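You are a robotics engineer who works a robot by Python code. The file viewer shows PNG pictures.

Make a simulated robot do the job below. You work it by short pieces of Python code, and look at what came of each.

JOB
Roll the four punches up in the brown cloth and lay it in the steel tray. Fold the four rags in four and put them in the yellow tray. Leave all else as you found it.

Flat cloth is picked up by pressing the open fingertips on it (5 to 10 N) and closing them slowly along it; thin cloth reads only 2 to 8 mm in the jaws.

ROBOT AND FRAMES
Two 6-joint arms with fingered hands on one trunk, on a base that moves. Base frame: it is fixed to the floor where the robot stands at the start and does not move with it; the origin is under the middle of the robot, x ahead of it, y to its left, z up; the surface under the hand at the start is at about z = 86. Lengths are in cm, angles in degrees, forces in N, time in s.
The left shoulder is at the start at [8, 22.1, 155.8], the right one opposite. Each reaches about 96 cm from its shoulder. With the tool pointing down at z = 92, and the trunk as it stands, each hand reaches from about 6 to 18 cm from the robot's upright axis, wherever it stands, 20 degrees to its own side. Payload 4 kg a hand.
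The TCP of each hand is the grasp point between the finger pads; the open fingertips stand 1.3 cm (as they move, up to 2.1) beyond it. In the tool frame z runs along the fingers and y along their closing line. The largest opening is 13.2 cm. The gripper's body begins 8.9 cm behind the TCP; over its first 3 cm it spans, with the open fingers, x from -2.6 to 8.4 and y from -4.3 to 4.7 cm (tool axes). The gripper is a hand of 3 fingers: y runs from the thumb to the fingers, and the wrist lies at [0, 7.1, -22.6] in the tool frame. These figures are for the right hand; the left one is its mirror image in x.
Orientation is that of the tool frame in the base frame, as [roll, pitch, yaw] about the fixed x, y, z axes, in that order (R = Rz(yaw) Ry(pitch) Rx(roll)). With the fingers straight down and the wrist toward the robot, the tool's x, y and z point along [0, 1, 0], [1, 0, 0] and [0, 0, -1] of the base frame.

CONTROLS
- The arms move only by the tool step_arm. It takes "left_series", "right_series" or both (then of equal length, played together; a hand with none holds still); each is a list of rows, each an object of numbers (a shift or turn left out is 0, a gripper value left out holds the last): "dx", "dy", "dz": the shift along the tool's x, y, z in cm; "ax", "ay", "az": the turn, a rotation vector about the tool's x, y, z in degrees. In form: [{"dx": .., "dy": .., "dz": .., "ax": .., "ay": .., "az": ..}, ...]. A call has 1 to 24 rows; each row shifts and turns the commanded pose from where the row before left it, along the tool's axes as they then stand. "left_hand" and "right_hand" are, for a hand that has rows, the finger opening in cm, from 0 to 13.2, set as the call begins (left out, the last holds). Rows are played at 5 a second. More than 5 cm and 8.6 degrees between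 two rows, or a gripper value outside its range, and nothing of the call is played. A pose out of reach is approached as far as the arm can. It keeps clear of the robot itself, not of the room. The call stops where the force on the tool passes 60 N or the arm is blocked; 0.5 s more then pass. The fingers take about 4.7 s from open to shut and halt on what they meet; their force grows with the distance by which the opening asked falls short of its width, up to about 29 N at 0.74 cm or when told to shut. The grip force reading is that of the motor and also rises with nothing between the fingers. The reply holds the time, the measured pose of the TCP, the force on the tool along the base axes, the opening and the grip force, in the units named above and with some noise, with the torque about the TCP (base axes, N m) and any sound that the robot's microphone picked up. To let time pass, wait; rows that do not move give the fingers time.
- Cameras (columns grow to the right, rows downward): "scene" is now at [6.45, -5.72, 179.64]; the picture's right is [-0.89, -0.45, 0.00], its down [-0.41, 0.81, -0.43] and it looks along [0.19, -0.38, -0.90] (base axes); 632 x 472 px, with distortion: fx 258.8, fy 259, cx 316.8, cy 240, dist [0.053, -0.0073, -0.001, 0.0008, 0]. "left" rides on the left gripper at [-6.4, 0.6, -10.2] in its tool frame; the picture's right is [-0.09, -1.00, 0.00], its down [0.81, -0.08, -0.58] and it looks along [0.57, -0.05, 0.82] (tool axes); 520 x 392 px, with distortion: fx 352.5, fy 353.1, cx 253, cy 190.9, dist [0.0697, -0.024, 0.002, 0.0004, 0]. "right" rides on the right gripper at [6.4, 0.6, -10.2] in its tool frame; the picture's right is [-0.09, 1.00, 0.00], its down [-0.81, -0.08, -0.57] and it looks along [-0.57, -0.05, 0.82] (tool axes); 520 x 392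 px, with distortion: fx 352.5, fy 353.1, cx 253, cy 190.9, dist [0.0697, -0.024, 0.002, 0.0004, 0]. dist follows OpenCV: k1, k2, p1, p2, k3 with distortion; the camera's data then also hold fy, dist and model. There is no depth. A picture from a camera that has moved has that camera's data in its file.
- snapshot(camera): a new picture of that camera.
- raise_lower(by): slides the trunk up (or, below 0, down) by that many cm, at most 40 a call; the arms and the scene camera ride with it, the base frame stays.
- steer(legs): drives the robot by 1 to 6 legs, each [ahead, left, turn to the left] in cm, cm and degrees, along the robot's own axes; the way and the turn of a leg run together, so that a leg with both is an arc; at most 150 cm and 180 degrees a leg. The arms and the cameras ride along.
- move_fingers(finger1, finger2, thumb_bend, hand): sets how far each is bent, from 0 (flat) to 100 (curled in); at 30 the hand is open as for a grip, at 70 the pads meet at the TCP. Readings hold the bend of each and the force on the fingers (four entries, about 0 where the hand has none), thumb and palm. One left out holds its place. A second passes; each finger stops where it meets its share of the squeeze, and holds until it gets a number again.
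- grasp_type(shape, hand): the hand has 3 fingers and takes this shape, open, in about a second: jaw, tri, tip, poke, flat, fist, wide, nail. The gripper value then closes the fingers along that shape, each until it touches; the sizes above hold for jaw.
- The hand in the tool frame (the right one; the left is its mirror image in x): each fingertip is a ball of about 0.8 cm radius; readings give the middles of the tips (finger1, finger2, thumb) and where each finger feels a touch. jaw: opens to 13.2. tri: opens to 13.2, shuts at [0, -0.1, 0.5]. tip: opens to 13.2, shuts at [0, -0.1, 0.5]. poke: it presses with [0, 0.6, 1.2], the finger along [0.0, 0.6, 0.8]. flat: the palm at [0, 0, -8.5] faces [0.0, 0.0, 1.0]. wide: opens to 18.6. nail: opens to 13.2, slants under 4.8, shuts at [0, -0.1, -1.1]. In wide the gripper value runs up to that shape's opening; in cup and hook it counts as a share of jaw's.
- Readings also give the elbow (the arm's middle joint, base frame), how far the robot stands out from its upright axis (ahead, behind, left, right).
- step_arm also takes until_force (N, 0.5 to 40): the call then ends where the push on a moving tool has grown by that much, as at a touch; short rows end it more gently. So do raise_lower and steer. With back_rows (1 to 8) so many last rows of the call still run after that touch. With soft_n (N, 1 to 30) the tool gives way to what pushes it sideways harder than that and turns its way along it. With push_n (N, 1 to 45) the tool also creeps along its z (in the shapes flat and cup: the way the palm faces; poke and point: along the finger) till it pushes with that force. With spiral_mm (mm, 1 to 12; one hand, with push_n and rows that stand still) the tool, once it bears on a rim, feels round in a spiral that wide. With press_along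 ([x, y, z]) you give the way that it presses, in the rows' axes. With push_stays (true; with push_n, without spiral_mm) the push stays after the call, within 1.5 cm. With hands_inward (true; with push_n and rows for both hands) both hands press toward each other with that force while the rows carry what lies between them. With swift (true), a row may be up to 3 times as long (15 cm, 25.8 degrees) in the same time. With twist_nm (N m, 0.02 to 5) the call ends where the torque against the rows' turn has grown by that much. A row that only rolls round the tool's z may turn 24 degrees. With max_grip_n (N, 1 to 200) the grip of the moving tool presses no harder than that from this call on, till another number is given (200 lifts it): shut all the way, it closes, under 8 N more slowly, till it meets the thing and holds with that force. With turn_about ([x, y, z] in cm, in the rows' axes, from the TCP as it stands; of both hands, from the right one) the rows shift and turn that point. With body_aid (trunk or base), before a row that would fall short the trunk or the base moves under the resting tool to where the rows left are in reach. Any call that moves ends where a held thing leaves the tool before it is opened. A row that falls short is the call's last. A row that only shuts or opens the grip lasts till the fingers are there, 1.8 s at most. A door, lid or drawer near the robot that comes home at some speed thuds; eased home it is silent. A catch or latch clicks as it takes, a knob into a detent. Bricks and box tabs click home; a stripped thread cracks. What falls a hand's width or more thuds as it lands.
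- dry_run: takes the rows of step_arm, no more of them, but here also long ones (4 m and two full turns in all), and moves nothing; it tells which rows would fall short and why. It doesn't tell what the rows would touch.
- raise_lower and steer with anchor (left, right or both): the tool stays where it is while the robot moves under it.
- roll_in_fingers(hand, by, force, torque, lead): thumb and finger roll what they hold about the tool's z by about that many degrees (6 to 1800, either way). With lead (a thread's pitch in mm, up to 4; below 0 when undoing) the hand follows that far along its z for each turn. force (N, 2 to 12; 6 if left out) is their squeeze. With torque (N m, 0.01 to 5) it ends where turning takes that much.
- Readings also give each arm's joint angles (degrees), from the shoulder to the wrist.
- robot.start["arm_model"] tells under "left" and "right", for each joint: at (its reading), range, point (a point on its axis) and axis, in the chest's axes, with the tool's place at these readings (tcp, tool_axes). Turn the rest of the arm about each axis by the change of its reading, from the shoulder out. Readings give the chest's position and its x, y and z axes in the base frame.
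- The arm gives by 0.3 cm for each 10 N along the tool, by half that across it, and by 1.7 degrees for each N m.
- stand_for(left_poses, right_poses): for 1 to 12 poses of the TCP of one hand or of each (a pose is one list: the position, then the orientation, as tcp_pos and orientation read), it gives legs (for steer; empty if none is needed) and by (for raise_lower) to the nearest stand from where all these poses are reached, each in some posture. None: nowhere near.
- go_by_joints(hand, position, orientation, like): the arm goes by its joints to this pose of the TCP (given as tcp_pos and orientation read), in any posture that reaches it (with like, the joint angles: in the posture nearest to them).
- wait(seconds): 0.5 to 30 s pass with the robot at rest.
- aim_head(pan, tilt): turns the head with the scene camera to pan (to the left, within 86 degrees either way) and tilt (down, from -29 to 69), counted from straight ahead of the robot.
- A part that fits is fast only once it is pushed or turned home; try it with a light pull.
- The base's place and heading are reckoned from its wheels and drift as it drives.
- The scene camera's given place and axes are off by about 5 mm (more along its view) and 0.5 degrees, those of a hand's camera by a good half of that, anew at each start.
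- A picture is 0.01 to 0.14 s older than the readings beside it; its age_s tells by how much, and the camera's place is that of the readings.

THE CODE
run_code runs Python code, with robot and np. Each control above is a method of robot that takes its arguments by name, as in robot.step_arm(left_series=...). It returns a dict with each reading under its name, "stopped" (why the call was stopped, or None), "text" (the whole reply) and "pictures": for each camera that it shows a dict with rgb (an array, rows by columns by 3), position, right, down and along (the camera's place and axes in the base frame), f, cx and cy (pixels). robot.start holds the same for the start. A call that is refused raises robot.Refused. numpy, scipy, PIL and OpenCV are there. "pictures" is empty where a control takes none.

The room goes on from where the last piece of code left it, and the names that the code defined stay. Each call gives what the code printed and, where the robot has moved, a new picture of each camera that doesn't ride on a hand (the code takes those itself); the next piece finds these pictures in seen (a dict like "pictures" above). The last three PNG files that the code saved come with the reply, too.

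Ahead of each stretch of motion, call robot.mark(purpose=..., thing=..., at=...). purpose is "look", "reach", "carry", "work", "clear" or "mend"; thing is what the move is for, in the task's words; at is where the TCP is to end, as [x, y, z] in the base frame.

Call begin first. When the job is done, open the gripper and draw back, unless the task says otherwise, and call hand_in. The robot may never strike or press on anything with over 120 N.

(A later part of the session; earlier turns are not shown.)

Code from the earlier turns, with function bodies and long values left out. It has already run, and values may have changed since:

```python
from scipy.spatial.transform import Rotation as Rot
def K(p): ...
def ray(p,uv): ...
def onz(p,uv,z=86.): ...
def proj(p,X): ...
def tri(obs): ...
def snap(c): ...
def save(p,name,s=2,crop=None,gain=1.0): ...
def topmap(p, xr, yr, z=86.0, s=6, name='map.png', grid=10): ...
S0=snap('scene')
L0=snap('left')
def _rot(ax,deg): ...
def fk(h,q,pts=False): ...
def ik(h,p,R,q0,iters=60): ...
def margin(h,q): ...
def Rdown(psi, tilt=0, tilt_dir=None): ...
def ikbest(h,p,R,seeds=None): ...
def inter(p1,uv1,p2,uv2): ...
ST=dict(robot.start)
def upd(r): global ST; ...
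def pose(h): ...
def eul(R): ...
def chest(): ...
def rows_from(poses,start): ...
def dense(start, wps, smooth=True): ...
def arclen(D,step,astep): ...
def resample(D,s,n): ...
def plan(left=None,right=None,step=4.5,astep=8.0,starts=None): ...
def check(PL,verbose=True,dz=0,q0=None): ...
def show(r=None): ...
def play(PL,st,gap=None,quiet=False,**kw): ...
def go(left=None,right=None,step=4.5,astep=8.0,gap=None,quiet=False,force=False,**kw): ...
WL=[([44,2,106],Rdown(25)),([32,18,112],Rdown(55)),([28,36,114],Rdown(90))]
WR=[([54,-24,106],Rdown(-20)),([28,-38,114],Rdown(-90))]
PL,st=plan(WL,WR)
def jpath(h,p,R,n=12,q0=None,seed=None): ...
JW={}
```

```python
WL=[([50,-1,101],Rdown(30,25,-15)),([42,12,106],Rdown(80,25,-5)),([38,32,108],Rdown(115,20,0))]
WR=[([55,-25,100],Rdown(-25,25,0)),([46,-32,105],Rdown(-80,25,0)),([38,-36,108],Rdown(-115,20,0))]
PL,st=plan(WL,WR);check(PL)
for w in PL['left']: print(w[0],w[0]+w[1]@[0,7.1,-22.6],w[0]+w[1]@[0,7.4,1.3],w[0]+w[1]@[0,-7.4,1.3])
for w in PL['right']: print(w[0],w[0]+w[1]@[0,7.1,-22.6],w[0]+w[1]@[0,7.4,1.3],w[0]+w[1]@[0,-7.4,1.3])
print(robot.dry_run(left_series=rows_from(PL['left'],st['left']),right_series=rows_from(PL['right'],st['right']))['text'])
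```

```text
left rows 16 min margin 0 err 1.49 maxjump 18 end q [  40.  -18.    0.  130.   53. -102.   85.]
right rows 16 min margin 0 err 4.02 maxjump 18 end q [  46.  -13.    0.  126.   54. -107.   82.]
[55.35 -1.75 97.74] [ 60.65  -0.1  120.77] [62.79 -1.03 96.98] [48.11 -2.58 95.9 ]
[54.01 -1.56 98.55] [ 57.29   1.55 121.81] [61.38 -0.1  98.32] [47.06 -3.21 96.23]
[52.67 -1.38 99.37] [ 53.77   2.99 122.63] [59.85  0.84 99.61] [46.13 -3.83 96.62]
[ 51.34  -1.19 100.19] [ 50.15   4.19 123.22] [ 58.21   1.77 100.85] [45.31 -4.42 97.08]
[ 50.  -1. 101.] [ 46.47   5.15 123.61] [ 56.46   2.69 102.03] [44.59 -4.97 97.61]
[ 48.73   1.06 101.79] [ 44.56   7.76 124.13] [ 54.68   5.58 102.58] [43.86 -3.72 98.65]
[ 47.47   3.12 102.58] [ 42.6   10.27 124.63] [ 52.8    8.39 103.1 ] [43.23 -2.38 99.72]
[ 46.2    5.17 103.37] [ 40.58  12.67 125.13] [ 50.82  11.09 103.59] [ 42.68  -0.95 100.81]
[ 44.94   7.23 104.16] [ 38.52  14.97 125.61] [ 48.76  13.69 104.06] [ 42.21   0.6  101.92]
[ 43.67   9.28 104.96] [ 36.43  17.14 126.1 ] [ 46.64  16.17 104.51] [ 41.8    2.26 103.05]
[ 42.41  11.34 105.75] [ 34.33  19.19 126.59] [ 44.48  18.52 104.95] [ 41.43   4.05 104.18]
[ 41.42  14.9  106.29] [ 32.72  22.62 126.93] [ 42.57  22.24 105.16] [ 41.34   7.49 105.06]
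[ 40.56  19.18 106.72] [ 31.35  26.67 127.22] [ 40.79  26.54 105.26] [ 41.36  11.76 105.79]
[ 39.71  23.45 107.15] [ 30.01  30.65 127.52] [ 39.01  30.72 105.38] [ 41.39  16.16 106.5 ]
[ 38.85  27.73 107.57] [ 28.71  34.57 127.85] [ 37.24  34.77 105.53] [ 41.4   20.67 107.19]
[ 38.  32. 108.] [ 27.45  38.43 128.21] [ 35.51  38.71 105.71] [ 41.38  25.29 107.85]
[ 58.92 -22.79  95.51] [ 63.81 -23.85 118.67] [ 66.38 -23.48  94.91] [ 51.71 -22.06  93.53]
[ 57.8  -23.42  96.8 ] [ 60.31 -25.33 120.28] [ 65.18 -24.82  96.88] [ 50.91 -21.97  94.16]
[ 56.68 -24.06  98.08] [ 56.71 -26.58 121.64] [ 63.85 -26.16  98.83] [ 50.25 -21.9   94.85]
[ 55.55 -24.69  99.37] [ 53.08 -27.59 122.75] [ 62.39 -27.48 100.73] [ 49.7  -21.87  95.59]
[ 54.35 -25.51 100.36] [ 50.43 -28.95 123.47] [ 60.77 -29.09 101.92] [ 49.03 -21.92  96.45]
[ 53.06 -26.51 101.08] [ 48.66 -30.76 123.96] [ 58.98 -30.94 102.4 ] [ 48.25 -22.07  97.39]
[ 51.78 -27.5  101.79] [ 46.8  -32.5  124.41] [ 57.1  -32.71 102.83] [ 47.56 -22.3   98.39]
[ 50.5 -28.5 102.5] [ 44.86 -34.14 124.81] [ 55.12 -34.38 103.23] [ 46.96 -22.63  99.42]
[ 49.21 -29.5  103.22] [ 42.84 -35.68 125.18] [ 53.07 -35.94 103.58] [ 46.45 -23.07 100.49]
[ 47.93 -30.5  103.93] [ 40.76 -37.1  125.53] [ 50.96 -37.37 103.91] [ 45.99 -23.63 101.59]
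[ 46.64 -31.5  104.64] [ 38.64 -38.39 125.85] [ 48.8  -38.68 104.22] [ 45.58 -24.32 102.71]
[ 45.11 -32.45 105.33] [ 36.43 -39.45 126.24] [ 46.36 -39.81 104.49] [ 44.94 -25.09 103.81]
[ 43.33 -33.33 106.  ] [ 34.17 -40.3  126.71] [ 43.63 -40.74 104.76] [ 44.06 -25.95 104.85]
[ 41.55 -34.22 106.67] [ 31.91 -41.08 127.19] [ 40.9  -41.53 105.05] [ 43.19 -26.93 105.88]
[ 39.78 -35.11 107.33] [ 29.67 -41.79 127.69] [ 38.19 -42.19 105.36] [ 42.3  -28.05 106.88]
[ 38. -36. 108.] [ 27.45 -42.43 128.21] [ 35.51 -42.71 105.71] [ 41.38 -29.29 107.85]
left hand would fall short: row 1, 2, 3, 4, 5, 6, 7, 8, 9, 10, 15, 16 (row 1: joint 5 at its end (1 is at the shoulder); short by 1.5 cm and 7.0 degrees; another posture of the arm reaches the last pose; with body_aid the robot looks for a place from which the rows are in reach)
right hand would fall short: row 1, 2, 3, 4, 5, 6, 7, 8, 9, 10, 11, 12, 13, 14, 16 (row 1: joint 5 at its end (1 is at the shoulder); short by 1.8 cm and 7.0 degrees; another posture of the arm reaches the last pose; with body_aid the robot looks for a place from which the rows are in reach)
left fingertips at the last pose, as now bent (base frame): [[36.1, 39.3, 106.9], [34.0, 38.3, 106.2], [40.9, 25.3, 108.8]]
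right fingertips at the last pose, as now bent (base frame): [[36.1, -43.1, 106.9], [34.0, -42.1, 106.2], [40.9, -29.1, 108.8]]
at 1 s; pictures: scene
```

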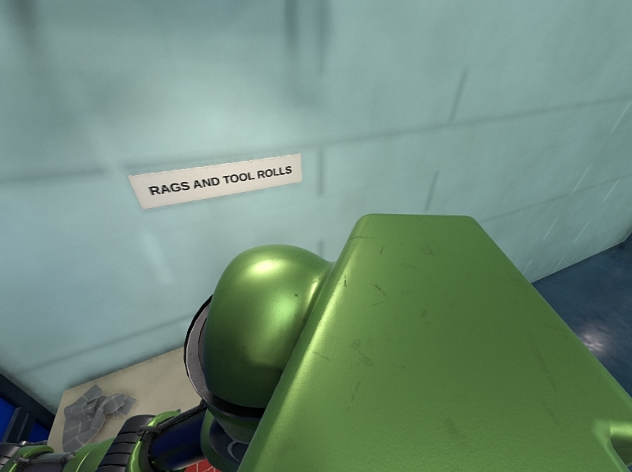

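```python
def qs(PL,dz=0):
    c,C=chest();c=c+[0,0,dz];out={}
    for h,ps in PL.items():
        q=np.array(ST[h+'_joint angles'],float);L=[]
        for p,R in ps:
            q,e=ik(h,C.T@(p-c),C.T@R,q);L.append(np.r_[q,e])
        out[h]=np.array(L)
    return out
def dry(PL,st):
    t=robot.dry_run(**{h+'_series':rows_from(PL[h],st[h]) for h in PL})['text']
    print('\n'.join(l for l in t.split('\n') if 'fingertips' not in l))
WL=[([55,-2,99],Rdown(10,20,-20)),([50,-1,102],Rdown(35,35,-15)),([42,12,106],Rdown(80,35,-5)),([40,32,108],Rdown(120,30,10))]
WR=[([59,-23,97],Rdown(-8,20,0)),([55,-25,101],Rdown(-30,35,0)),([48,-32,105],Rdown(-80,35,-5)),([40,-36,108],Rdown(-120,30,-10))]
PL,st=plan(WL,WR);Q=qs(PL);print(Q['left']);print(Q['right']);dry(PL,st)
```

```text
[[ -23.16   32.74    0.     54.22   18.64 -115.     29.26    0.72]
 [ -23.19   25.66    0.     67.35   20.21 -114.41   32.48    0.01]
 [ -23.41   19.67    0.     77.46   21.07 -110.81   35.06    0.01]
 [ -23.18   14.34    0.     85.76   23.88 -107.52   40.28    0.  ]
 [ -23.18    9.22    0.     93.02   26.02 -103.18   45.22    0.  ]
 [ -23.51    4.25    0.     99.38   27.43  -97.87   49.89    0.  ]
 [ -23.89   -0.56    0.    104.93   28.32  -92.11   54.39    0.  ]
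 [ -21.41   -4.82    0.    109.95   30.6   -89.74   58.58    0.  ]
 [ -18.69   -9.01    0.    114.54   32.76  -87.15   62.39    0.  ]
 [ -15.66  -13.12    0.    118.71   34.85  -84.43   65.8     0.  ]
 [ -12.27  -17.14    0.    122.51   36.96  -81.72   68.77    0.  ]
 [  -8.42  -21.06    0.    125.93   39.16  -79.14   71.26    0.  ]
 [  -3.18  -24.46    0.    128.72   41.67  -77.5    72.75    0.  ]
 [   5.43  -26.06    0.    130.08   44.69  -78.68   72.44    0.  ]
 [  14.36  -26.7     0.    130.88   47.55  -80.68   72.52    0.  ]
 [  23.15  -26.35    0.    131.15   50.06  -83.14   73.38    0.  ]
 [  31.35  -25.08    0.    130.92   52.12  -85.6    75.24    0.  ]
 [  38.66  -23.01    0.    130.21   53.68  -87.69   78.12    0.  ]]
[[   0.86   30.4     0.     54.28    1.78 -115.      2.05    1.8 ]
 [   1.61   23.46    0.     67.57    3.52 -115.      4.28    1.27]
 [   2.5    17.71    0.     77.74    5.54 -114.56    6.77    0.  ]
 [   4.56   12.96    0.     85.84    9.93 -113.33   10.91    0.  ]
 [   6.63    8.43    0.     92.94   14.09 -111.15   14.9     0.  ]
 [   8.69    4.02    0.     99.23   17.96 -108.13   18.61    0.  ]
 [  11.28    1.37    0.    102.91   22.12 -106.76   23.02    0.  ]
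 [  14.22   -0.41    0.    105.4    26.41 -106.25   27.83    0.  ]
 [  17.23   -2.16    0.    107.74   30.57 -105.49   32.56    0.  ]
 [  20.33   -3.87    0.    109.92   34.56 -104.53   37.19    0.  ]
 [  23.49   -5.53    0.    111.97   38.37 -103.39   41.75    0.  ]
 [  26.71   -7.14    0.    113.88   41.98 -102.1    46.24    0.  ]
 [  29.88   -8.83    0.    115.83   45.27 -100.72   50.81    0.  ]
 [  32.77  -10.96    0.    118.3    47.86  -99.33   55.87    0.  ]
 [  35.8   -13.01    0.    120.65   50.2   -97.91   60.82    0.  ]
 [  38.96  -14.97    0.    122.89   52.31  -96.51   65.69    0.  ]
 [  42.27  -16.82    0.    125.     54.18  -95.17   70.5     0.  ]
 [  45.72  -18.54    0.    127.     55.8   -93.92   75.28    0.  ]]
left hand would fall short: row 1, 2, 3, 4, 5, 6, 7, 8, 9, 10, 11 (row 1: joint 5 at its end (1 is at the shoulder); short by 0.8 cm and 6.0 degrees; another posture of the arm reaches the last pose; with body_aid the robot looks for a place from which the rows are in reach)
right hand would fall short: row 1, 2, 3, 4, 5, 6, 7, 8, 9, 10, 11, 12, 13, 14, 15, 16 (row 1: joint 5 at its end (1 is at the shoulder); short by 1.1 cm and 7.0 degrees; another posture of the arm reaches the last pose; with body_aid the robot looks for a place from which the rows are in reach)
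at 1 s; pictures: scene
```

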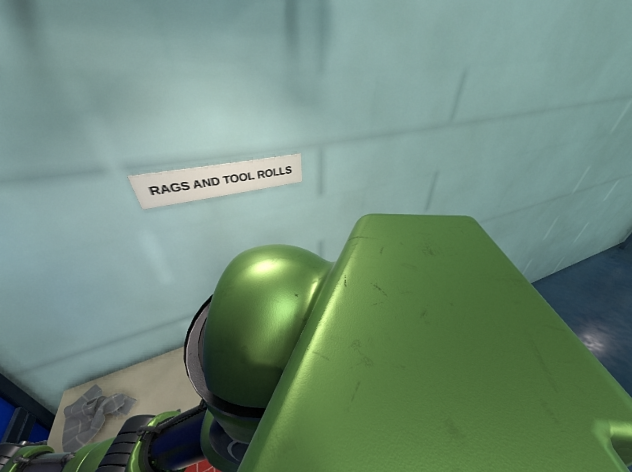

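```python
def qpath(h,qfun,n=24):
    c,C=chest();q0=np.array(ST[h+'_joint angles'],float)
    pa,Ra=fk(h,q0);p0,R0_=pose(h);off=p0-(C@pa+c);W=[]
    for t in np.linspace(0,1,n+1)[1:]:
        pp,RR=fk(h,qfun(t));W.append((C@pp+c+off,C@RR))
    return W
qL0=np.array(ST['left_joint angles']);qR0=np.array(ST['right_joint angles'])
qL1=np.array([36,-18,0,125,52,-88,80.]);qR1=np.array([42,-16,0,123,54,-90,78.])
def fL(t):
    s=np.array([t**3,t,t,t,t,1-(1-t)**3,t]);return qL0+(qL1-qL0)*s
def fR(t):
    s=np.array([t,t,t,t,t,1-(1-t)**3,t]);return qR0+(qR1-qR0)*s
PL,st=plan(qpath('left',fL),qpath('right',fR));dry(PL,st)
for h in PL:
  for w in PL[h]: print(w[0],w[0]+w[1]@[0,7.1,-22.6],w[0]+w[1]@[0,7.4,1.3],w[0]+w[1]@[0,-7.4,1.3])
```

```text
every row is in reach
[57.42 -2.74 95.72] [ 62.42  -1.36 118.83] [64.88 -2.17 95.07] [50.19 -3.4  93.78]
[57.88 -3.32 94.86] [ 60.87  -0.55 118.19] [65.29 -2.09 94.75] [50.92 -4.72 92.41]
[58.01 -3.51 94.39] [ 59.16   0.58 117.69] [65.26 -1.54 94.68] [51.4  -5.72 91.59]
[57.83 -3.12 94.3 ] [ 57.37   2.18 117.39] [64.8  -0.36 94.81] [51.64 -6.16 91.33]
[57.43 -2.08 94.53] [ 55.58   4.25 117.29] [64.03  1.47 95.1 ] [51.72 -5.94 91.54]
[56.88 -0.4  95.02] [ 53.82   6.77 117.39] [63.01  3.92 95.51] [51.72 -5.05 92.14]
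[56.23  1.83 95.7 ] [ 52.1    9.65 117.68] [61.8   6.86 96.01] [51.69 -3.53 93.02]
[55.5   4.52 96.53] [ 50.38  12.79 118.13] [60.43 10.19 96.6 ] [51.64 -1.46 94.11]
[54.68  7.51 97.46] [ 48.6   16.06 118.7 ] [58.9  13.73 97.26] [51.57  1.02 95.33]
[53.75 10.72 98.47] [ 46.7   19.37 119.37] [57.19 17.38 97.98] [51.44  3.81 96.63]
[52.69 14.03 99.53] [ 44.67  22.6  120.11] [55.29 21.04 98.75] [51.23  6.82 97.99]
[ 51.47  17.37 100.63] [ 42.48  25.7  120.9 ] [53.2  24.61 99.56] [50.9   9.99 99.37]
[ 50.06  20.67 101.75] [ 40.1   28.59 121.73] [ 50.9   28.02 100.42] [ 50.4   13.23 100.77]
[ 48.48  23.88 102.89] [ 37.56  31.22 122.59] [ 48.42  31.22 101.29] [ 49.74  16.51 102.17]
[ 46.74  26.95 104.04] [ 34.89  33.54 123.47] [ 45.77  34.17 102.19] [ 48.89  19.77 103.57]
[ 44.83  29.86 105.19] [ 32.11  35.54 124.35] [ 42.99  36.85 103.11] [ 47.86  22.99 104.96]
[ 42.77  32.59 106.34] [ 29.26  37.2  125.24] [ 40.11  39.22 104.04] [ 46.63  26.14 106.34]
[ 61.04 -23.54  93.38] [ 66.1  -24.2  116.51] [ 68.49 -24.27  92.73] [ 53.82 -22.81  91.44]
[ 61.83 -25.02  92.78] [ 64.91 -26.22 116.24] [ 69.19 -26.55  92.72] [ 54.9  -23.53  90.27]
[ 62.35 -26.58  92.42] [ 63.56 -28.19 116.02] [ 69.48 -28.91  92.88] [ 55.83 -24.31  89.44]
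[ 62.59 -28.17  92.27] [ 62.04 -30.07 115.88] [ 69.35 -31.31  93.16] [ 56.59 -25.15  88.91]
[ 62.53 -29.77  92.32] [ 60.35 -31.87 115.81] [ 68.81 -33.71  93.53] [ 57.14 -26.02  88.67]
[ 62.13 -31.35  92.55] [ 58.48 -33.57 115.85] [ 67.82 -36.04  93.99] [ 57.43 -26.91  88.73]
[ 61.44 -32.87  92.94] [ 56.45 -35.16 115.98] [ 66.44 -38.25  94.49] [ 57.5  -27.79  89.03]
[ 60.47 -34.28  93.46] [ 54.26 -36.61 116.2 ] [ 64.7  -40.29  95.02] [ 57.35 -28.65  89.58]
[ 59.19 -35.54  94.14] [ 51.9  -37.91 116.55] [ 62.6  -42.08  95.59] [ 56.93 -29.43  90.39]
[ 57.67 -36.62  94.96] [ 49.39 -39.04 117.02] [ 60.21 -43.58  96.2 ] [ 56.29 -30.13  91.44]
[ 55.91 -37.48  95.93] [ 46.73 -39.97 117.62] [ 57.57 -44.75  96.86] [ 55.43 -30.7   92.72]
[ 53.95 -38.07  97.07] [ 43.93 -40.7  118.38] [ 54.73 -45.53  97.61] [ 54.35 -31.11  94.27]
[ 51.83 -38.38  98.41] [ 41.01 -41.19 119.29] [ 51.75 -45.89  98.46] [ 53.09 -31.35  96.08]
[ 49.59 -38.37  99.96] [ 37.98 -41.43 120.38] [ 48.68 -45.81  99.46] [ 51.66 -31.37  98.18]
[ 47.25 -38.   101.77] [ 34.86 -41.38 121.68] [ 45.59 -45.24 100.67] [ 50.1  -31.15 100.59]
[ 44.88 -37.29 103.87] [ 31.68 -41.02 123.18] [ 42.53 -44.21 102.13] [ 48.42 -30.68 103.33]
[ 42.52 -36.21 106.3 ] [ 28.47 -40.35 124.92] [ 39.58 -42.69 103.89] [ 46.68 -29.96 106.43]
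at 1 s; pictures: scene
```

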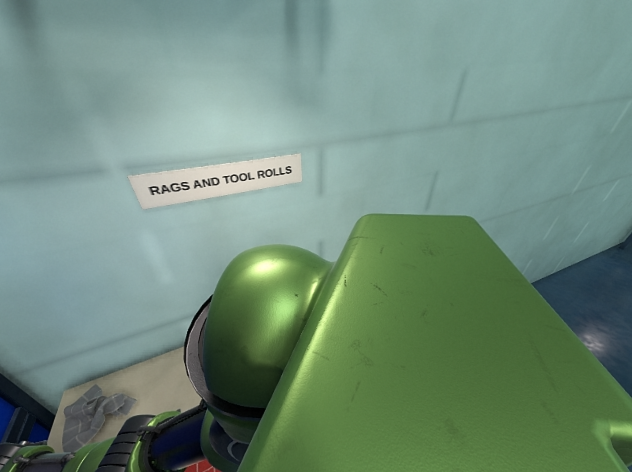

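```python
def fL(t):
    a=1-(1-t)**2
    s=np.array([t**3,1-(1-t)**2.3,t,a,a,1-(1-t)**4,a]);return qL0+(qL1-qL0)*s
def fR(t):
    s=np.array([t,1-(1-t)**1.3,t,t,t,1-(1-t)**2.2,t]);return qR0+(qR1-qR0)*s
PL,st=plan(qpath('left',fL,48),qpath('right',fR,48));dry(PL,st)
for h in PL:
  for w in PL[h]: print(w[0],w[0]+w[1]@[0,7.1,-22.6],w[0]+w[1]@[0,7.4,1.3],w[0]+w[1]@[0,-7.4,1.3])
```

```text
every row is in reach
[56.13 -2.4  94.72] [ 61.35  -0.91 117.78] [63.57 -1.67 94.  ] [48.9  -3.22 92.86]
[55.14 -2.67 93.17] [ 58.62   0.32 116.41] [62.49 -1.12 92.86] [48.19 -4.38 90.9 ]
[53.75 -2.68 92.31] [ 55.64   1.77 115.5 ] [60.87 -0.28 92.27] [47.17 -5.31 89.82]
[52.03 -2.4  92.17] [ 52.52   3.45 115.12] [58.81  0.84 92.21] [45.9  -5.93 89.63]
[50.09 -1.78 92.73] [ 49.36   5.39 115.3 ] [56.42  2.26 92.68] [44.5  -6.18 90.32]
[48.11 -0.79 93.93] [ 46.31   7.6  116.01] [53.91  3.98 93.64] [43.12 -5.98 91.79]
[46.33  0.62 95.65] [ 43.53  10.09 117.19] [51.5   6.03 95.02] [42.01 -5.26 93.87]
[44.96  2.51 97.69] [ 41.13  12.85 118.66] [49.43  8.47 96.68] [41.38 -3.95 96.32]
[44.16  4.92 99.8 ] [ 39.16  15.82 120.24] [47.84 11.33 98.42] [41.41 -2.   98.81]
[ 43.93   7.88 101.74] [ 37.6   18.95 121.7 ] [ 46.75  14.64 100.05] [ 42.1    0.63 101.07]
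[ 44.09  11.36 103.33] [ 36.31  22.16 122.93] [ 45.99  18.37 101.41] [ 43.24   3.91 102.92]
[ 44.38  15.28 104.55] [ 35.12  25.4  123.86] [ 45.34  22.44 102.46] [ 44.54   7.78 104.32]
[ 44.55  19.56 105.41] [ 33.88  28.61 124.53] [ 44.54  26.74 103.21] [ 45.72  12.13 105.3 ]
[ 44.39  23.93 105.95] [ 32.53  31.67 124.95] [ 43.45  31.04 103.69] [ 46.53  16.73 105.91]
[ 43.82  28.3  106.25] [ 31.    34.53 125.17] [ 42.    35.22 103.96] [ 46.85  21.42 106.24]
[ 42.77  32.59 106.34] [ 29.26  37.2  125.24] [ 40.11  39.22 104.04] [ 46.63  26.14 106.34]
[ 59.81 -23.76  92.49] [ 65.25 -24.57 115.54] [ 67.23 -24.64  91.72] [ 52.57 -22.89  90.68]
[ 59.37 -25.34  91.11] [ 63.22 -26.83 114.44] [ 66.67 -27.12  90.79] [ 52.43 -23.58  88.86]
[ 58.74 -26.86  90.07] [ 61.06 -28.9  113.56] [ 65.76 -29.55  90.14] [ 52.21 -24.23  87.46]
[ 57.93 -28.31  89.37] [ 58.78 -30.78 112.91] [ 64.53 -31.88  89.74] [ 51.93 -24.84  86.47]
[ 56.95 -29.67  88.97] [ 56.4  -32.49 112.49] [ 63.01 -34.08  89.57] [ 51.59 -25.41  85.87]
[ 55.83 -30.93  88.88] [ 53.96 -34.01 112.29] [ 61.22 -36.1   89.61] [ 51.2  -25.95  85.66]
[ 54.58 -32.06  89.06] [ 51.45 -35.35 112.31] [ 59.22 -37.92  89.85] [ 50.77 -26.46  85.82]
[ 53.23 -33.07  89.53] [ 48.9  -36.52 112.57] [ 57.03 -39.51  90.29] [ 50.29 -26.93  86.34]
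[ 51.8  -33.93  90.28] [ 46.32 -37.52 113.05] [ 54.7  -40.83  90.91] [ 49.8  -27.36  87.24]
[ 50.32 -34.64  91.33] [ 43.72 -38.35 113.78] [ 52.29 -41.88  91.75] [ 49.28 -27.75  88.51]
[ 48.83 -35.19  92.7 ] [ 41.12 -39.01 114.77] [ 49.85 -42.63  92.82] [ 48.75 -28.11  90.19]
[ 47.35 -35.59  94.41] [ 38.52 -39.53 116.04] [ 47.44 -43.1   94.15] [ 48.23 -28.44  92.29]
[ 45.91 -35.84  96.52] [ 35.93 -39.89 117.61] [ 45.1  -43.27  95.8 ] [ 47.72 -28.74  94.85]
[ 44.56 -35.96  99.09] [ 33.36 -40.12 119.54] [ 42.92 -43.19  97.85] [ 47.24 -29.03  97.96]
[ 43.35 -36.01 102.25] [ 30.82 -40.23 121.91] [ 40.98 -42.91 100.44] [ 46.83 -29.37 101.73]
[ 42.52 -36.21 106.3 ] [ 28.47 -40.35 124.92] [ 39.58 -42.69 103.89] [ 46.68 -29.96 106.43]
at 1 s; pictures: scene
```

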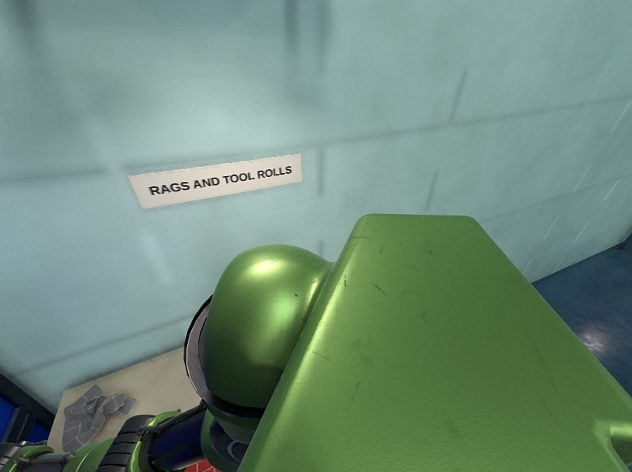

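```python
def fL(t):
    a=1-(1-t)**2
    s=np.array([t**3,a,t,1-(1-t)**2.25,a,1-(1-t)**4,a]);return qL0+(qL1-qL0)*s
def fR(t):
    s=np.array([t,t,t,1-(1-t)**1.17,t,1-(1-t)**2.2,t]);return qR0+(qR1-qR0)*s
PL,st=plan(qpath('left',fL,48),qpath('right',fR,48));dry(PL,st)
for h in PL:
  for w in PL[h]: print(w[0],w[0]+w[1]@[0,7.1,-22.6],w[0]+w[1]@[0,7.4,1.3],w[0]+w[1]@[0,-7.4,1.3])
```

```text
every row is in reach
[57.28 -2.78 96.05] [ 62.27  -1.32 119.17] [64.74 -2.18 95.41] [50.05 -3.48 94.12]
[57.5  -3.47 95.61] [ 60.47  -0.51 118.93] [64.9  -2.19 95.5 ] [50.55 -4.94 93.17]
[57.27 -3.94 95.62] [ 58.34   0.52 118.86] [64.51 -1.92 95.9 ] [50.68 -6.23 92.84]
[56.56 -4.1  96.06] [ 55.9    1.79 119.  ] [63.52 -1.32 96.56] [50.4  -7.24 93.12]
[55.37 -3.89 96.9 ] [ 53.19   3.37 119.35] [61.97 -0.34 97.43] [49.69 -7.86 93.99]
[53.74 -3.22 98.09] [ 50.3    5.29 119.93] [59.91  1.06 98.46] [48.6  -7.99 95.39]
[51.84 -2.02 99.54] [ 47.35   7.58 120.72] [57.49  2.93 99.58] [47.28 -7.5  97.18]
[ 49.9   -0.23 101.09] [ 44.53  10.24 121.66] [ 54.96   5.31 100.72] [45.96 -6.34 99.19]
[ 48.19   2.14 102.6 ] [ 42.01  13.18 122.62] [ 52.56   8.19 101.77] [ 44.94  -4.49 101.16]
[ 46.91   5.02 103.89] [ 39.88  16.31 123.5 ] [ 50.51  11.49 102.64] [ 44.44  -2.   102.87]
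[ 46.11   8.34 104.88] [ 38.14  19.5  124.19] [ 48.87  15.15 103.28] [ 44.51   1.03 104.2 ]
[ 45.67  12.   105.57] [ 36.67  22.69 124.69] [ 47.52  19.04 103.71] [ 45.     4.52 105.14]
[ 45.4   15.93 105.99] [ 35.32  25.84 125.  ] [ 46.3   23.1  103.95] [ 45.68   8.42 105.75]
[ 45.09  20.08 106.22] [ 33.95  28.94 125.16] [ 45.04  27.27 104.05] [ 46.35  12.67 106.1 ]
[ 44.61  24.3  106.32] [ 32.52  31.88 125.24] [ 43.63  31.4  104.08] [ 46.8   17.11 106.27]
[ 43.85  28.48 106.35] [ 30.96  34.63 125.25] [ 42.    35.39 104.06] [ 46.91  21.62 106.33]
[ 42.77  32.59 106.34] [ 29.26  37.2  125.24] [ 40.11  39.22 104.04] [ 46.63  26.14 106.34]
[ 61.13 -23.59  93.77] [ 66.2  -24.27 116.9 ] [ 68.57 -24.34  93.11] [ 53.91 -22.84  91.83]
[ 62.   -25.12  93.54] [ 65.08 -26.35 117.  ] [ 69.36 -26.67  93.49] [ 55.09 -23.6   91.04]
[ 62.62 -26.72  93.56] [ 63.75 -28.37 117.16] [ 69.73 -29.08  94.03] [ 56.12 -24.42  90.56]
[ 62.95 -28.35  93.79] [ 62.22 -30.3  117.39] [ 69.7  -31.52  94.72] [ 56.98 -25.31  90.38]
[ 62.97 -30.    94.21] [ 60.49 -32.13 117.67] [ 69.23 -33.95  95.5 ] [ 57.64 -26.23  90.49]
[ 62.7  -31.62  94.79] [ 58.57 -33.85 118.01] [ 68.36 -36.32  96.34] [ 58.08 -27.18  90.87]
[ 62.1  -33.19  95.52] [ 56.46 -35.44 118.42] [ 67.06 -38.57  97.22] [ 58.27 -28.13  91.5 ]
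[ 61.19 -34.65  96.37] [ 54.16 -36.87 118.89] [ 65.37 -40.64  98.12] [ 58.21 -29.05  92.36]
[ 59.98 -35.98  97.34] [ 51.69 -38.14 119.42] [ 63.32 -42.49  99.  ] [ 57.88 -29.91  93.43]
[ 58.47 -37.11  98.39] [ 49.05 -39.22 120.03] [ 60.94 -44.05  99.86] [ 57.28 -30.67  94.72]
[ 56.69 -38.01  99.53] [ 46.26 -40.09 120.7 ] [ 58.27 -45.26 100.69] [ 56.41 -31.29  96.18]
[ 54.66 -38.63 100.73] [ 43.34 -40.73 121.43] [ 55.37 -46.07 101.47] [ 55.27 -31.74  97.8 ]
[ 52.43 -38.92 101.98] [ 40.33 -41.14 122.22] [ 52.28 -46.43 102.21] [ 53.89 -31.96  99.57]
[ 50.04 -38.85 103.25] [ 37.25 -41.29 123.05] [ 49.08 -46.29 102.89] [ 52.29 -31.92 101.43]
[ 47.53 -38.37 104.51] [ 34.17 -41.18 123.87] [ 45.83 -45.62 103.48] [ 50.51 -31.58 103.32]
[ 45.   -37.49 105.65] [ 31.18 -40.84 124.6 ] [ 42.63 -44.41 103.93] [ 48.62 -30.93 105.13]
[ 42.52 -36.21 106.3 ] [ 28.47 -40.35 124.92] [ 39.58 -42.69 103.89] [ 46.68 -29.96 106.43]
at 1 s; pictures: scene
```

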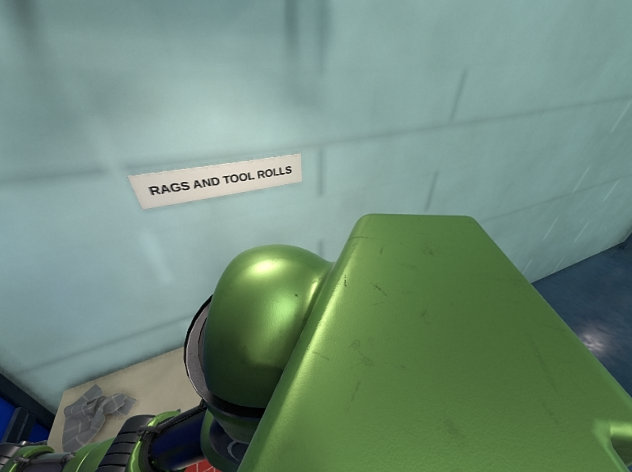

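```python
robot.mark(purpose="look",thing="the bench: lift the hands and face it",at=[42.5,-36.2,106.3])
r=play(PL,st)
def leg_to(x,y,hd):
    x0,y0,h0=ST['robot x, y, heading'];th=np.radians(hd-h0);a=np.radians(h0)
    D=np.array([[np.cos(a),np.sin(a)],[-np.sin(a),np.cos(a)]])@np.array([x-x0,y-y0])
    V=np.eye(2) if abs(th)<1e-4 else np.array([[np.sin(th),np.cos(th)-1],[1-np.cos(th),np.sin(th)]])/th
    l=np.linalg.solve(V,D);return [float(l[0]),float(l[1]),float(hd-h0)]
if not r['stopped']:
    lg=leg_to(-15,1,-60.6);print(lg)
    r=upd(robot.steer(legs=[lg]));show();print(ST['robot x, y, heading'],ST['stands out'])
    r=upd(robot.aim_head(pan=0,tilt=55))
    S2=snap('scene');save(S2,'s.png')
```

```text
t=6.1 stop=None
 left [42.56, 32.73, 106.43] [-170.1, 26.2, -149.0] F[6.0, -3.9, -6.8] gap 13.19 grip 0.1
 right [42.31, -36.14, 106.4] [-169.1, -26.8, -34.1] F[1.6, -3.2, -1.9] gap 13.19 grip 0.0
[-14.21509117652381, -7.36350744022486, -60.800000000000004]
t=9.3 stop=None
 left [34.27, -21.06, 106.39] [-170.1, 26.2, 149.4] F[-0.7, -7.4, -7.2] gap 13.19 grip 0.0
 right [-26.46, -53.55, 106.44] [-169.0, -26.7, -95.8] F[-2.5, -2.5, -1.8] gap 13.19 grip 0.1
[-14.81, 0.63, -61.8] [48.0, 29.0, 44.0, 47.0]
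at 11 s; pictures: scene, s.png
```

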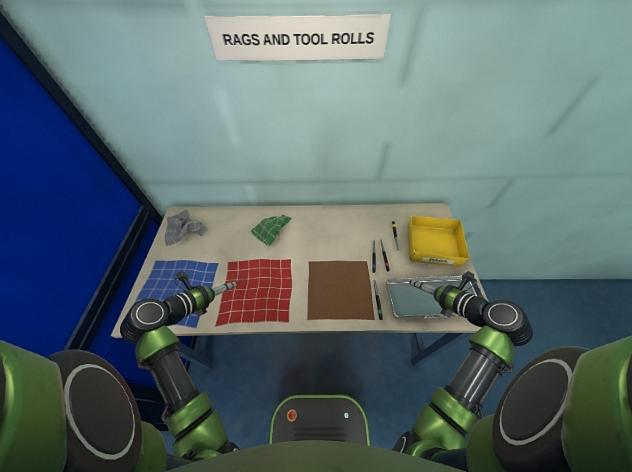

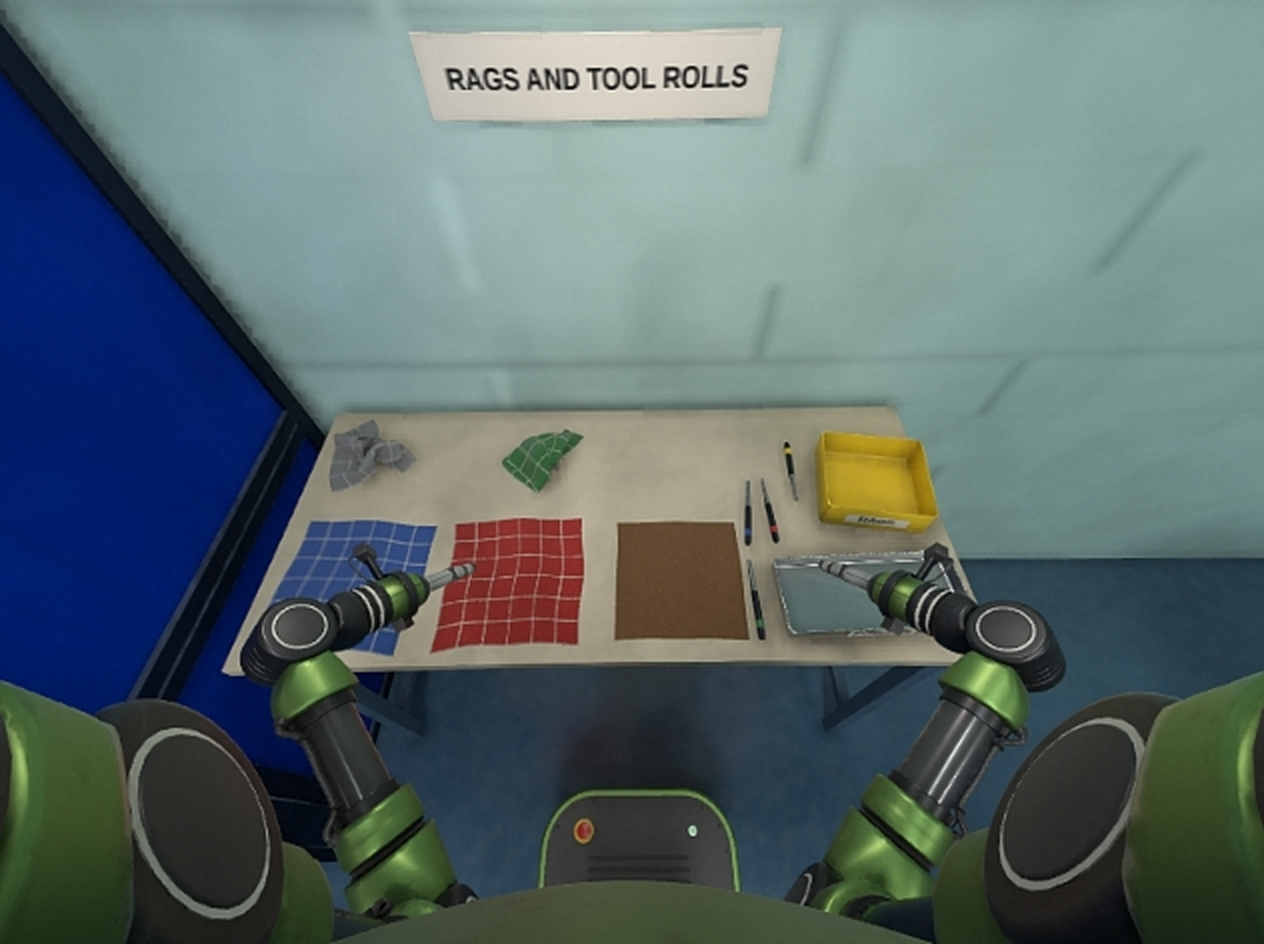

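```python
e=onz(S2,[[112,337],[480,333],[168,206.5],[447,204]]);print(e)
d=e[0]-e[1];print(np.degrees(np.arctan2(d[1],d[0]))-90);d=e[2]-e[3];print(np.degrees(np.arctan2(d[1],d[0]))-90)
HD=-61.0
TW=_rot([0,0,1.],HD)   # bench frame -> base frame
def toW(p):
    q=dict(p)
    for k in('position','right','down','along'): q[k]=TW.T@np.array(p[k])
    return q
def snap(c): return toW(robot.snapshot(camera=c)['pictures'][c])
def pose(h): return TW.T@np.array(ST[h+'_tcp_pos'],float),TW.T@Rot.from_euler('xyz',ST[h+'_orientation'],degrees=True).as_matrix()
def chest(): return TW.T@np.array(ST['chest position'],float),TW.T@np.array(ST['chest axes'],float).T
def force(h): return TW.T@np.array(ST[h+'_contact_force'],float)
def basepos():
    x,y,h=ST['robot x, y, heading'];p=TW.T@[x,y,0];return np.array([p[0],p[1],h-HD])
def mark(purpose,thing,at): robot.mark(purpose=purpose,thing=thing,at=[float(round(v,1)) for v in TW@np.array(at,float)])
def drive(X,Y,hd=0,**kw):
    p=TW@[X,Y,0];r=upd(robot.steer(legs=[leg_to(p[0],p[1],hd+HD)],**kw));print('base',basepos(),r['stopped']);return r
def psi_of(R): return np.degrees(np.arctan2(R[1,1],R[0,1]))
def show(r=None):
    s='t=%.1f stop=%s'%(ST['t'],ST.get('stopped'))
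    for h in('left','right'):
        p,R=pose(h)
        s+='\n %s %s psi %.0f z%s F%s gap %.2f grip %.1f'%(h,p,psi_of(R),R[:,2],force(h),ST[h+'_finger_gap'],ST[h+'_grip_force'])
    print(s)
S2=snap('scene');show();print(basepos())
topmap(S2,(20,100),(-95,70),s=8)
save(S2,'s.png',s=6,crop=(340,195,490,340))
save(snap('right'),'r.png')
```

```text
[[  64.63    2.51   86.  ]
 [ -47.53  -59.04   86.  ]
 [  94.39  -50.39   86.  ]
 [ -24.14 -115.98   86.  ]]
-61.24049366152993
-61.04387197456616
t=11.3 stop=None
 left [ 34.97  19.71 106.44] psi 116 z[ 0.46  0.07 -0.88] F[ 4.87 -4.41 -7.  ] gap 13.19 grip 0.1
 right [ 33.95 -49.14 106.45] psi -120 z[ 0.47 -0.09 -0.88] F[ 1.21 -3.18 -1.8 ] gap 13.19 grip 0.0
[ -7.74 -12.65  -0.8 ]
at 11 s; pictures: map.png, s.png, r.png
```

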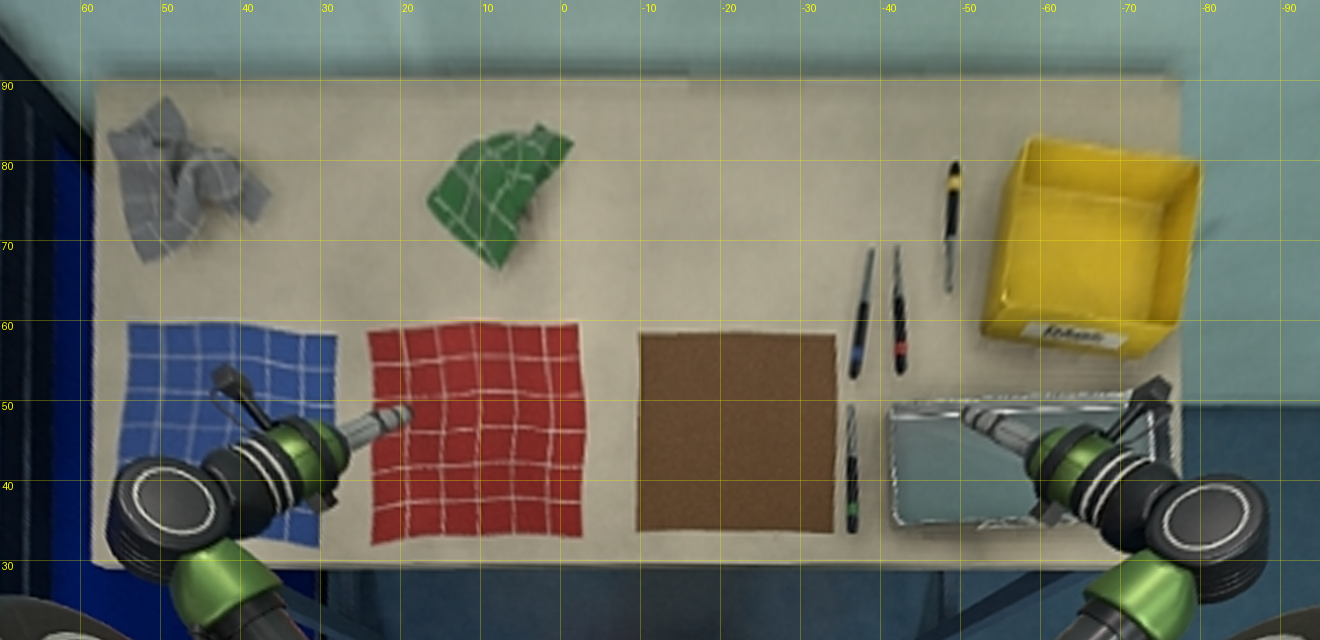

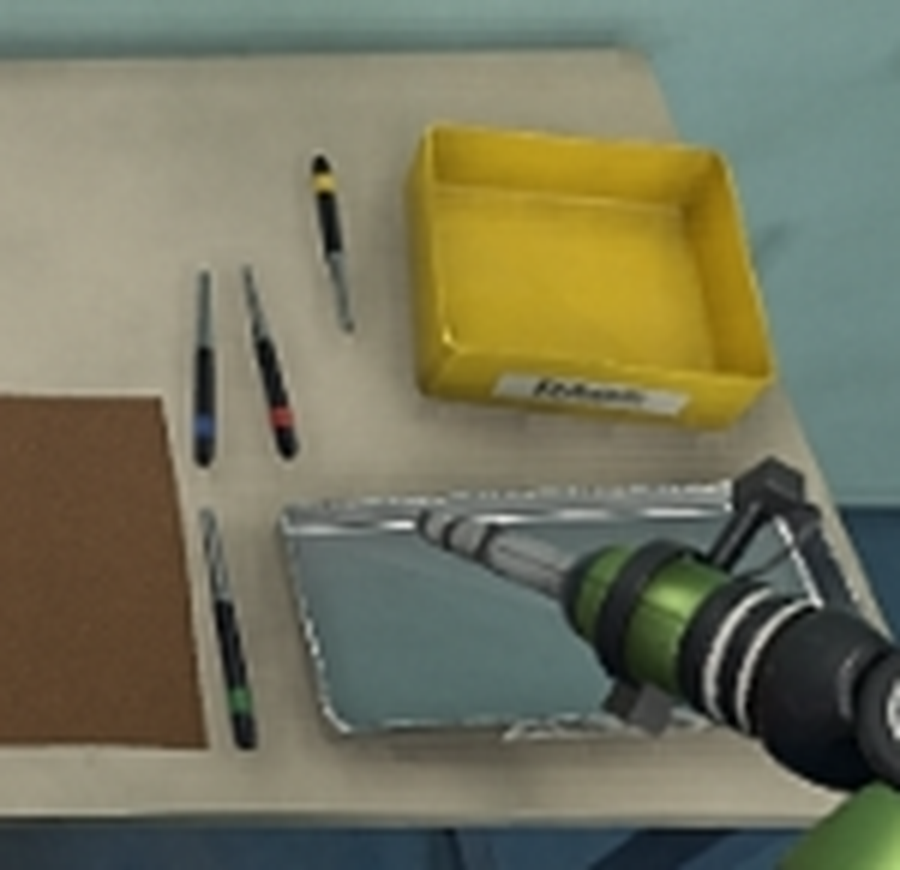

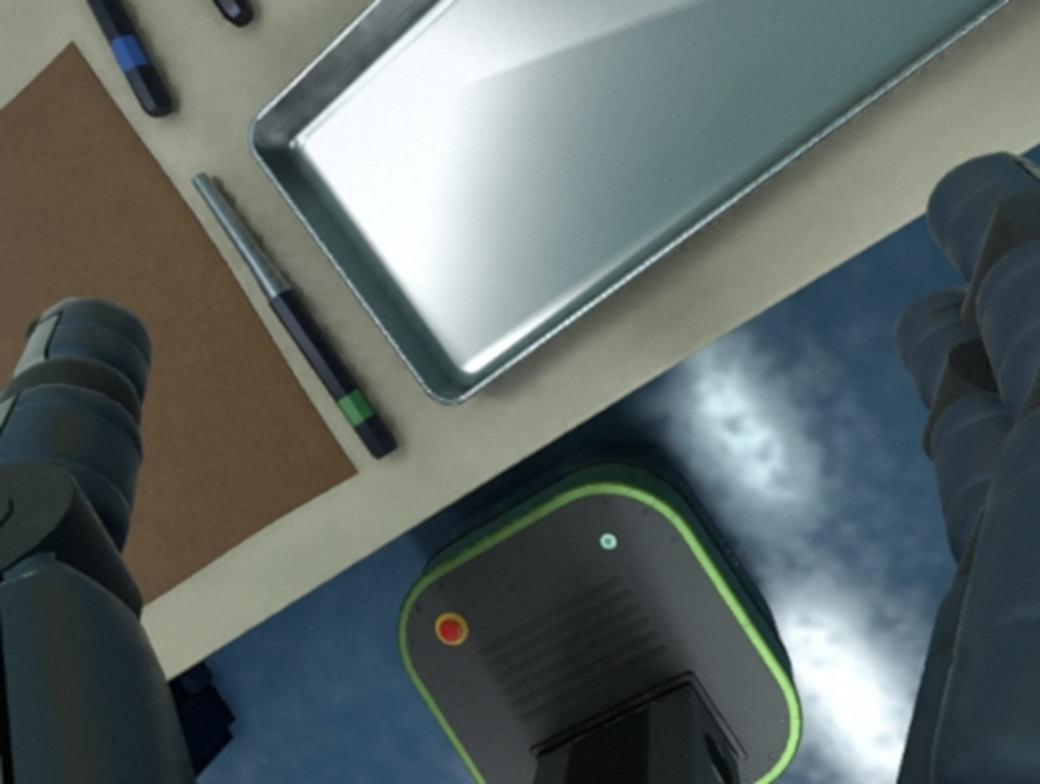

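```python
R2=snap('right');L2=snap('left')
save(R2,'r.png',s=4,crop=(0,0,260,260))
topmap(R2,(28,62),(-60,-20),s=25,grid=5)
save(L2,'l.png')
for dzc in (2,-5,-10,-15):
  print('trunk',dzc)
  for z in (87.5,97):
    for y in (-22,0):
        row=[]
        for x in range(24,80,5):
            q=ikbest('right',np.array([x,y,z-155.8-dzc]),Rdown(-90),seeds=[[0,0,0,90,50,-80,80]])
            row.append('  - ' if q is None else f'{margin("right",q):4.0f}')
        print(z,y,' '.join(row))
```

```text
trunk 2
87.5 -22   23   24   24   25   27   29   32   33   -    -    -    - 
87.5 0   44   50   52   50   48   48   47   20   -    -    -    - 
97 -22   11   12   12   13   14   16   18   22   27   -    -    - 
97 0   31   35   39   37   35   35   36   39   39   -    -    - 
trunk -5
87.5 -22   14   15   15   16   17   19   22   25   32   -    -    - 
87.5 0   35   39   43   40   39   38   40   42   27   -    -    - 
97 -22    2    3    3    4    5    7    9   13   17   24   -    - 
97 0   19   24   29   27   26   26   27   29   33   33   -    - 
trunk -10
87.5 -22    8    8    9   10   11   13   15   18   23   25   -    - 
87.5 0   26   31   36   33   32   32   33   35   39   -    -    - 
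97 -22   -    -    -    -    -     1    4    7   11   17   19   - 
97 0   12   17   22   20   19   20   21   23   26   32   -    - 
trunk -15
87.5 -22    1    2    3    3    5    6    9   12   16   23   -    - 
87.5 0   18   23   29   27   25   25   26   28   32   35   -    - 
97 -22   -    -    -    -    -    -    -     1    5   11   19   - 
97 0    5   11   15   13   13   13   15   17   20   25   26   -
at 11 s; pictures: r.png, map.png, l.png
```

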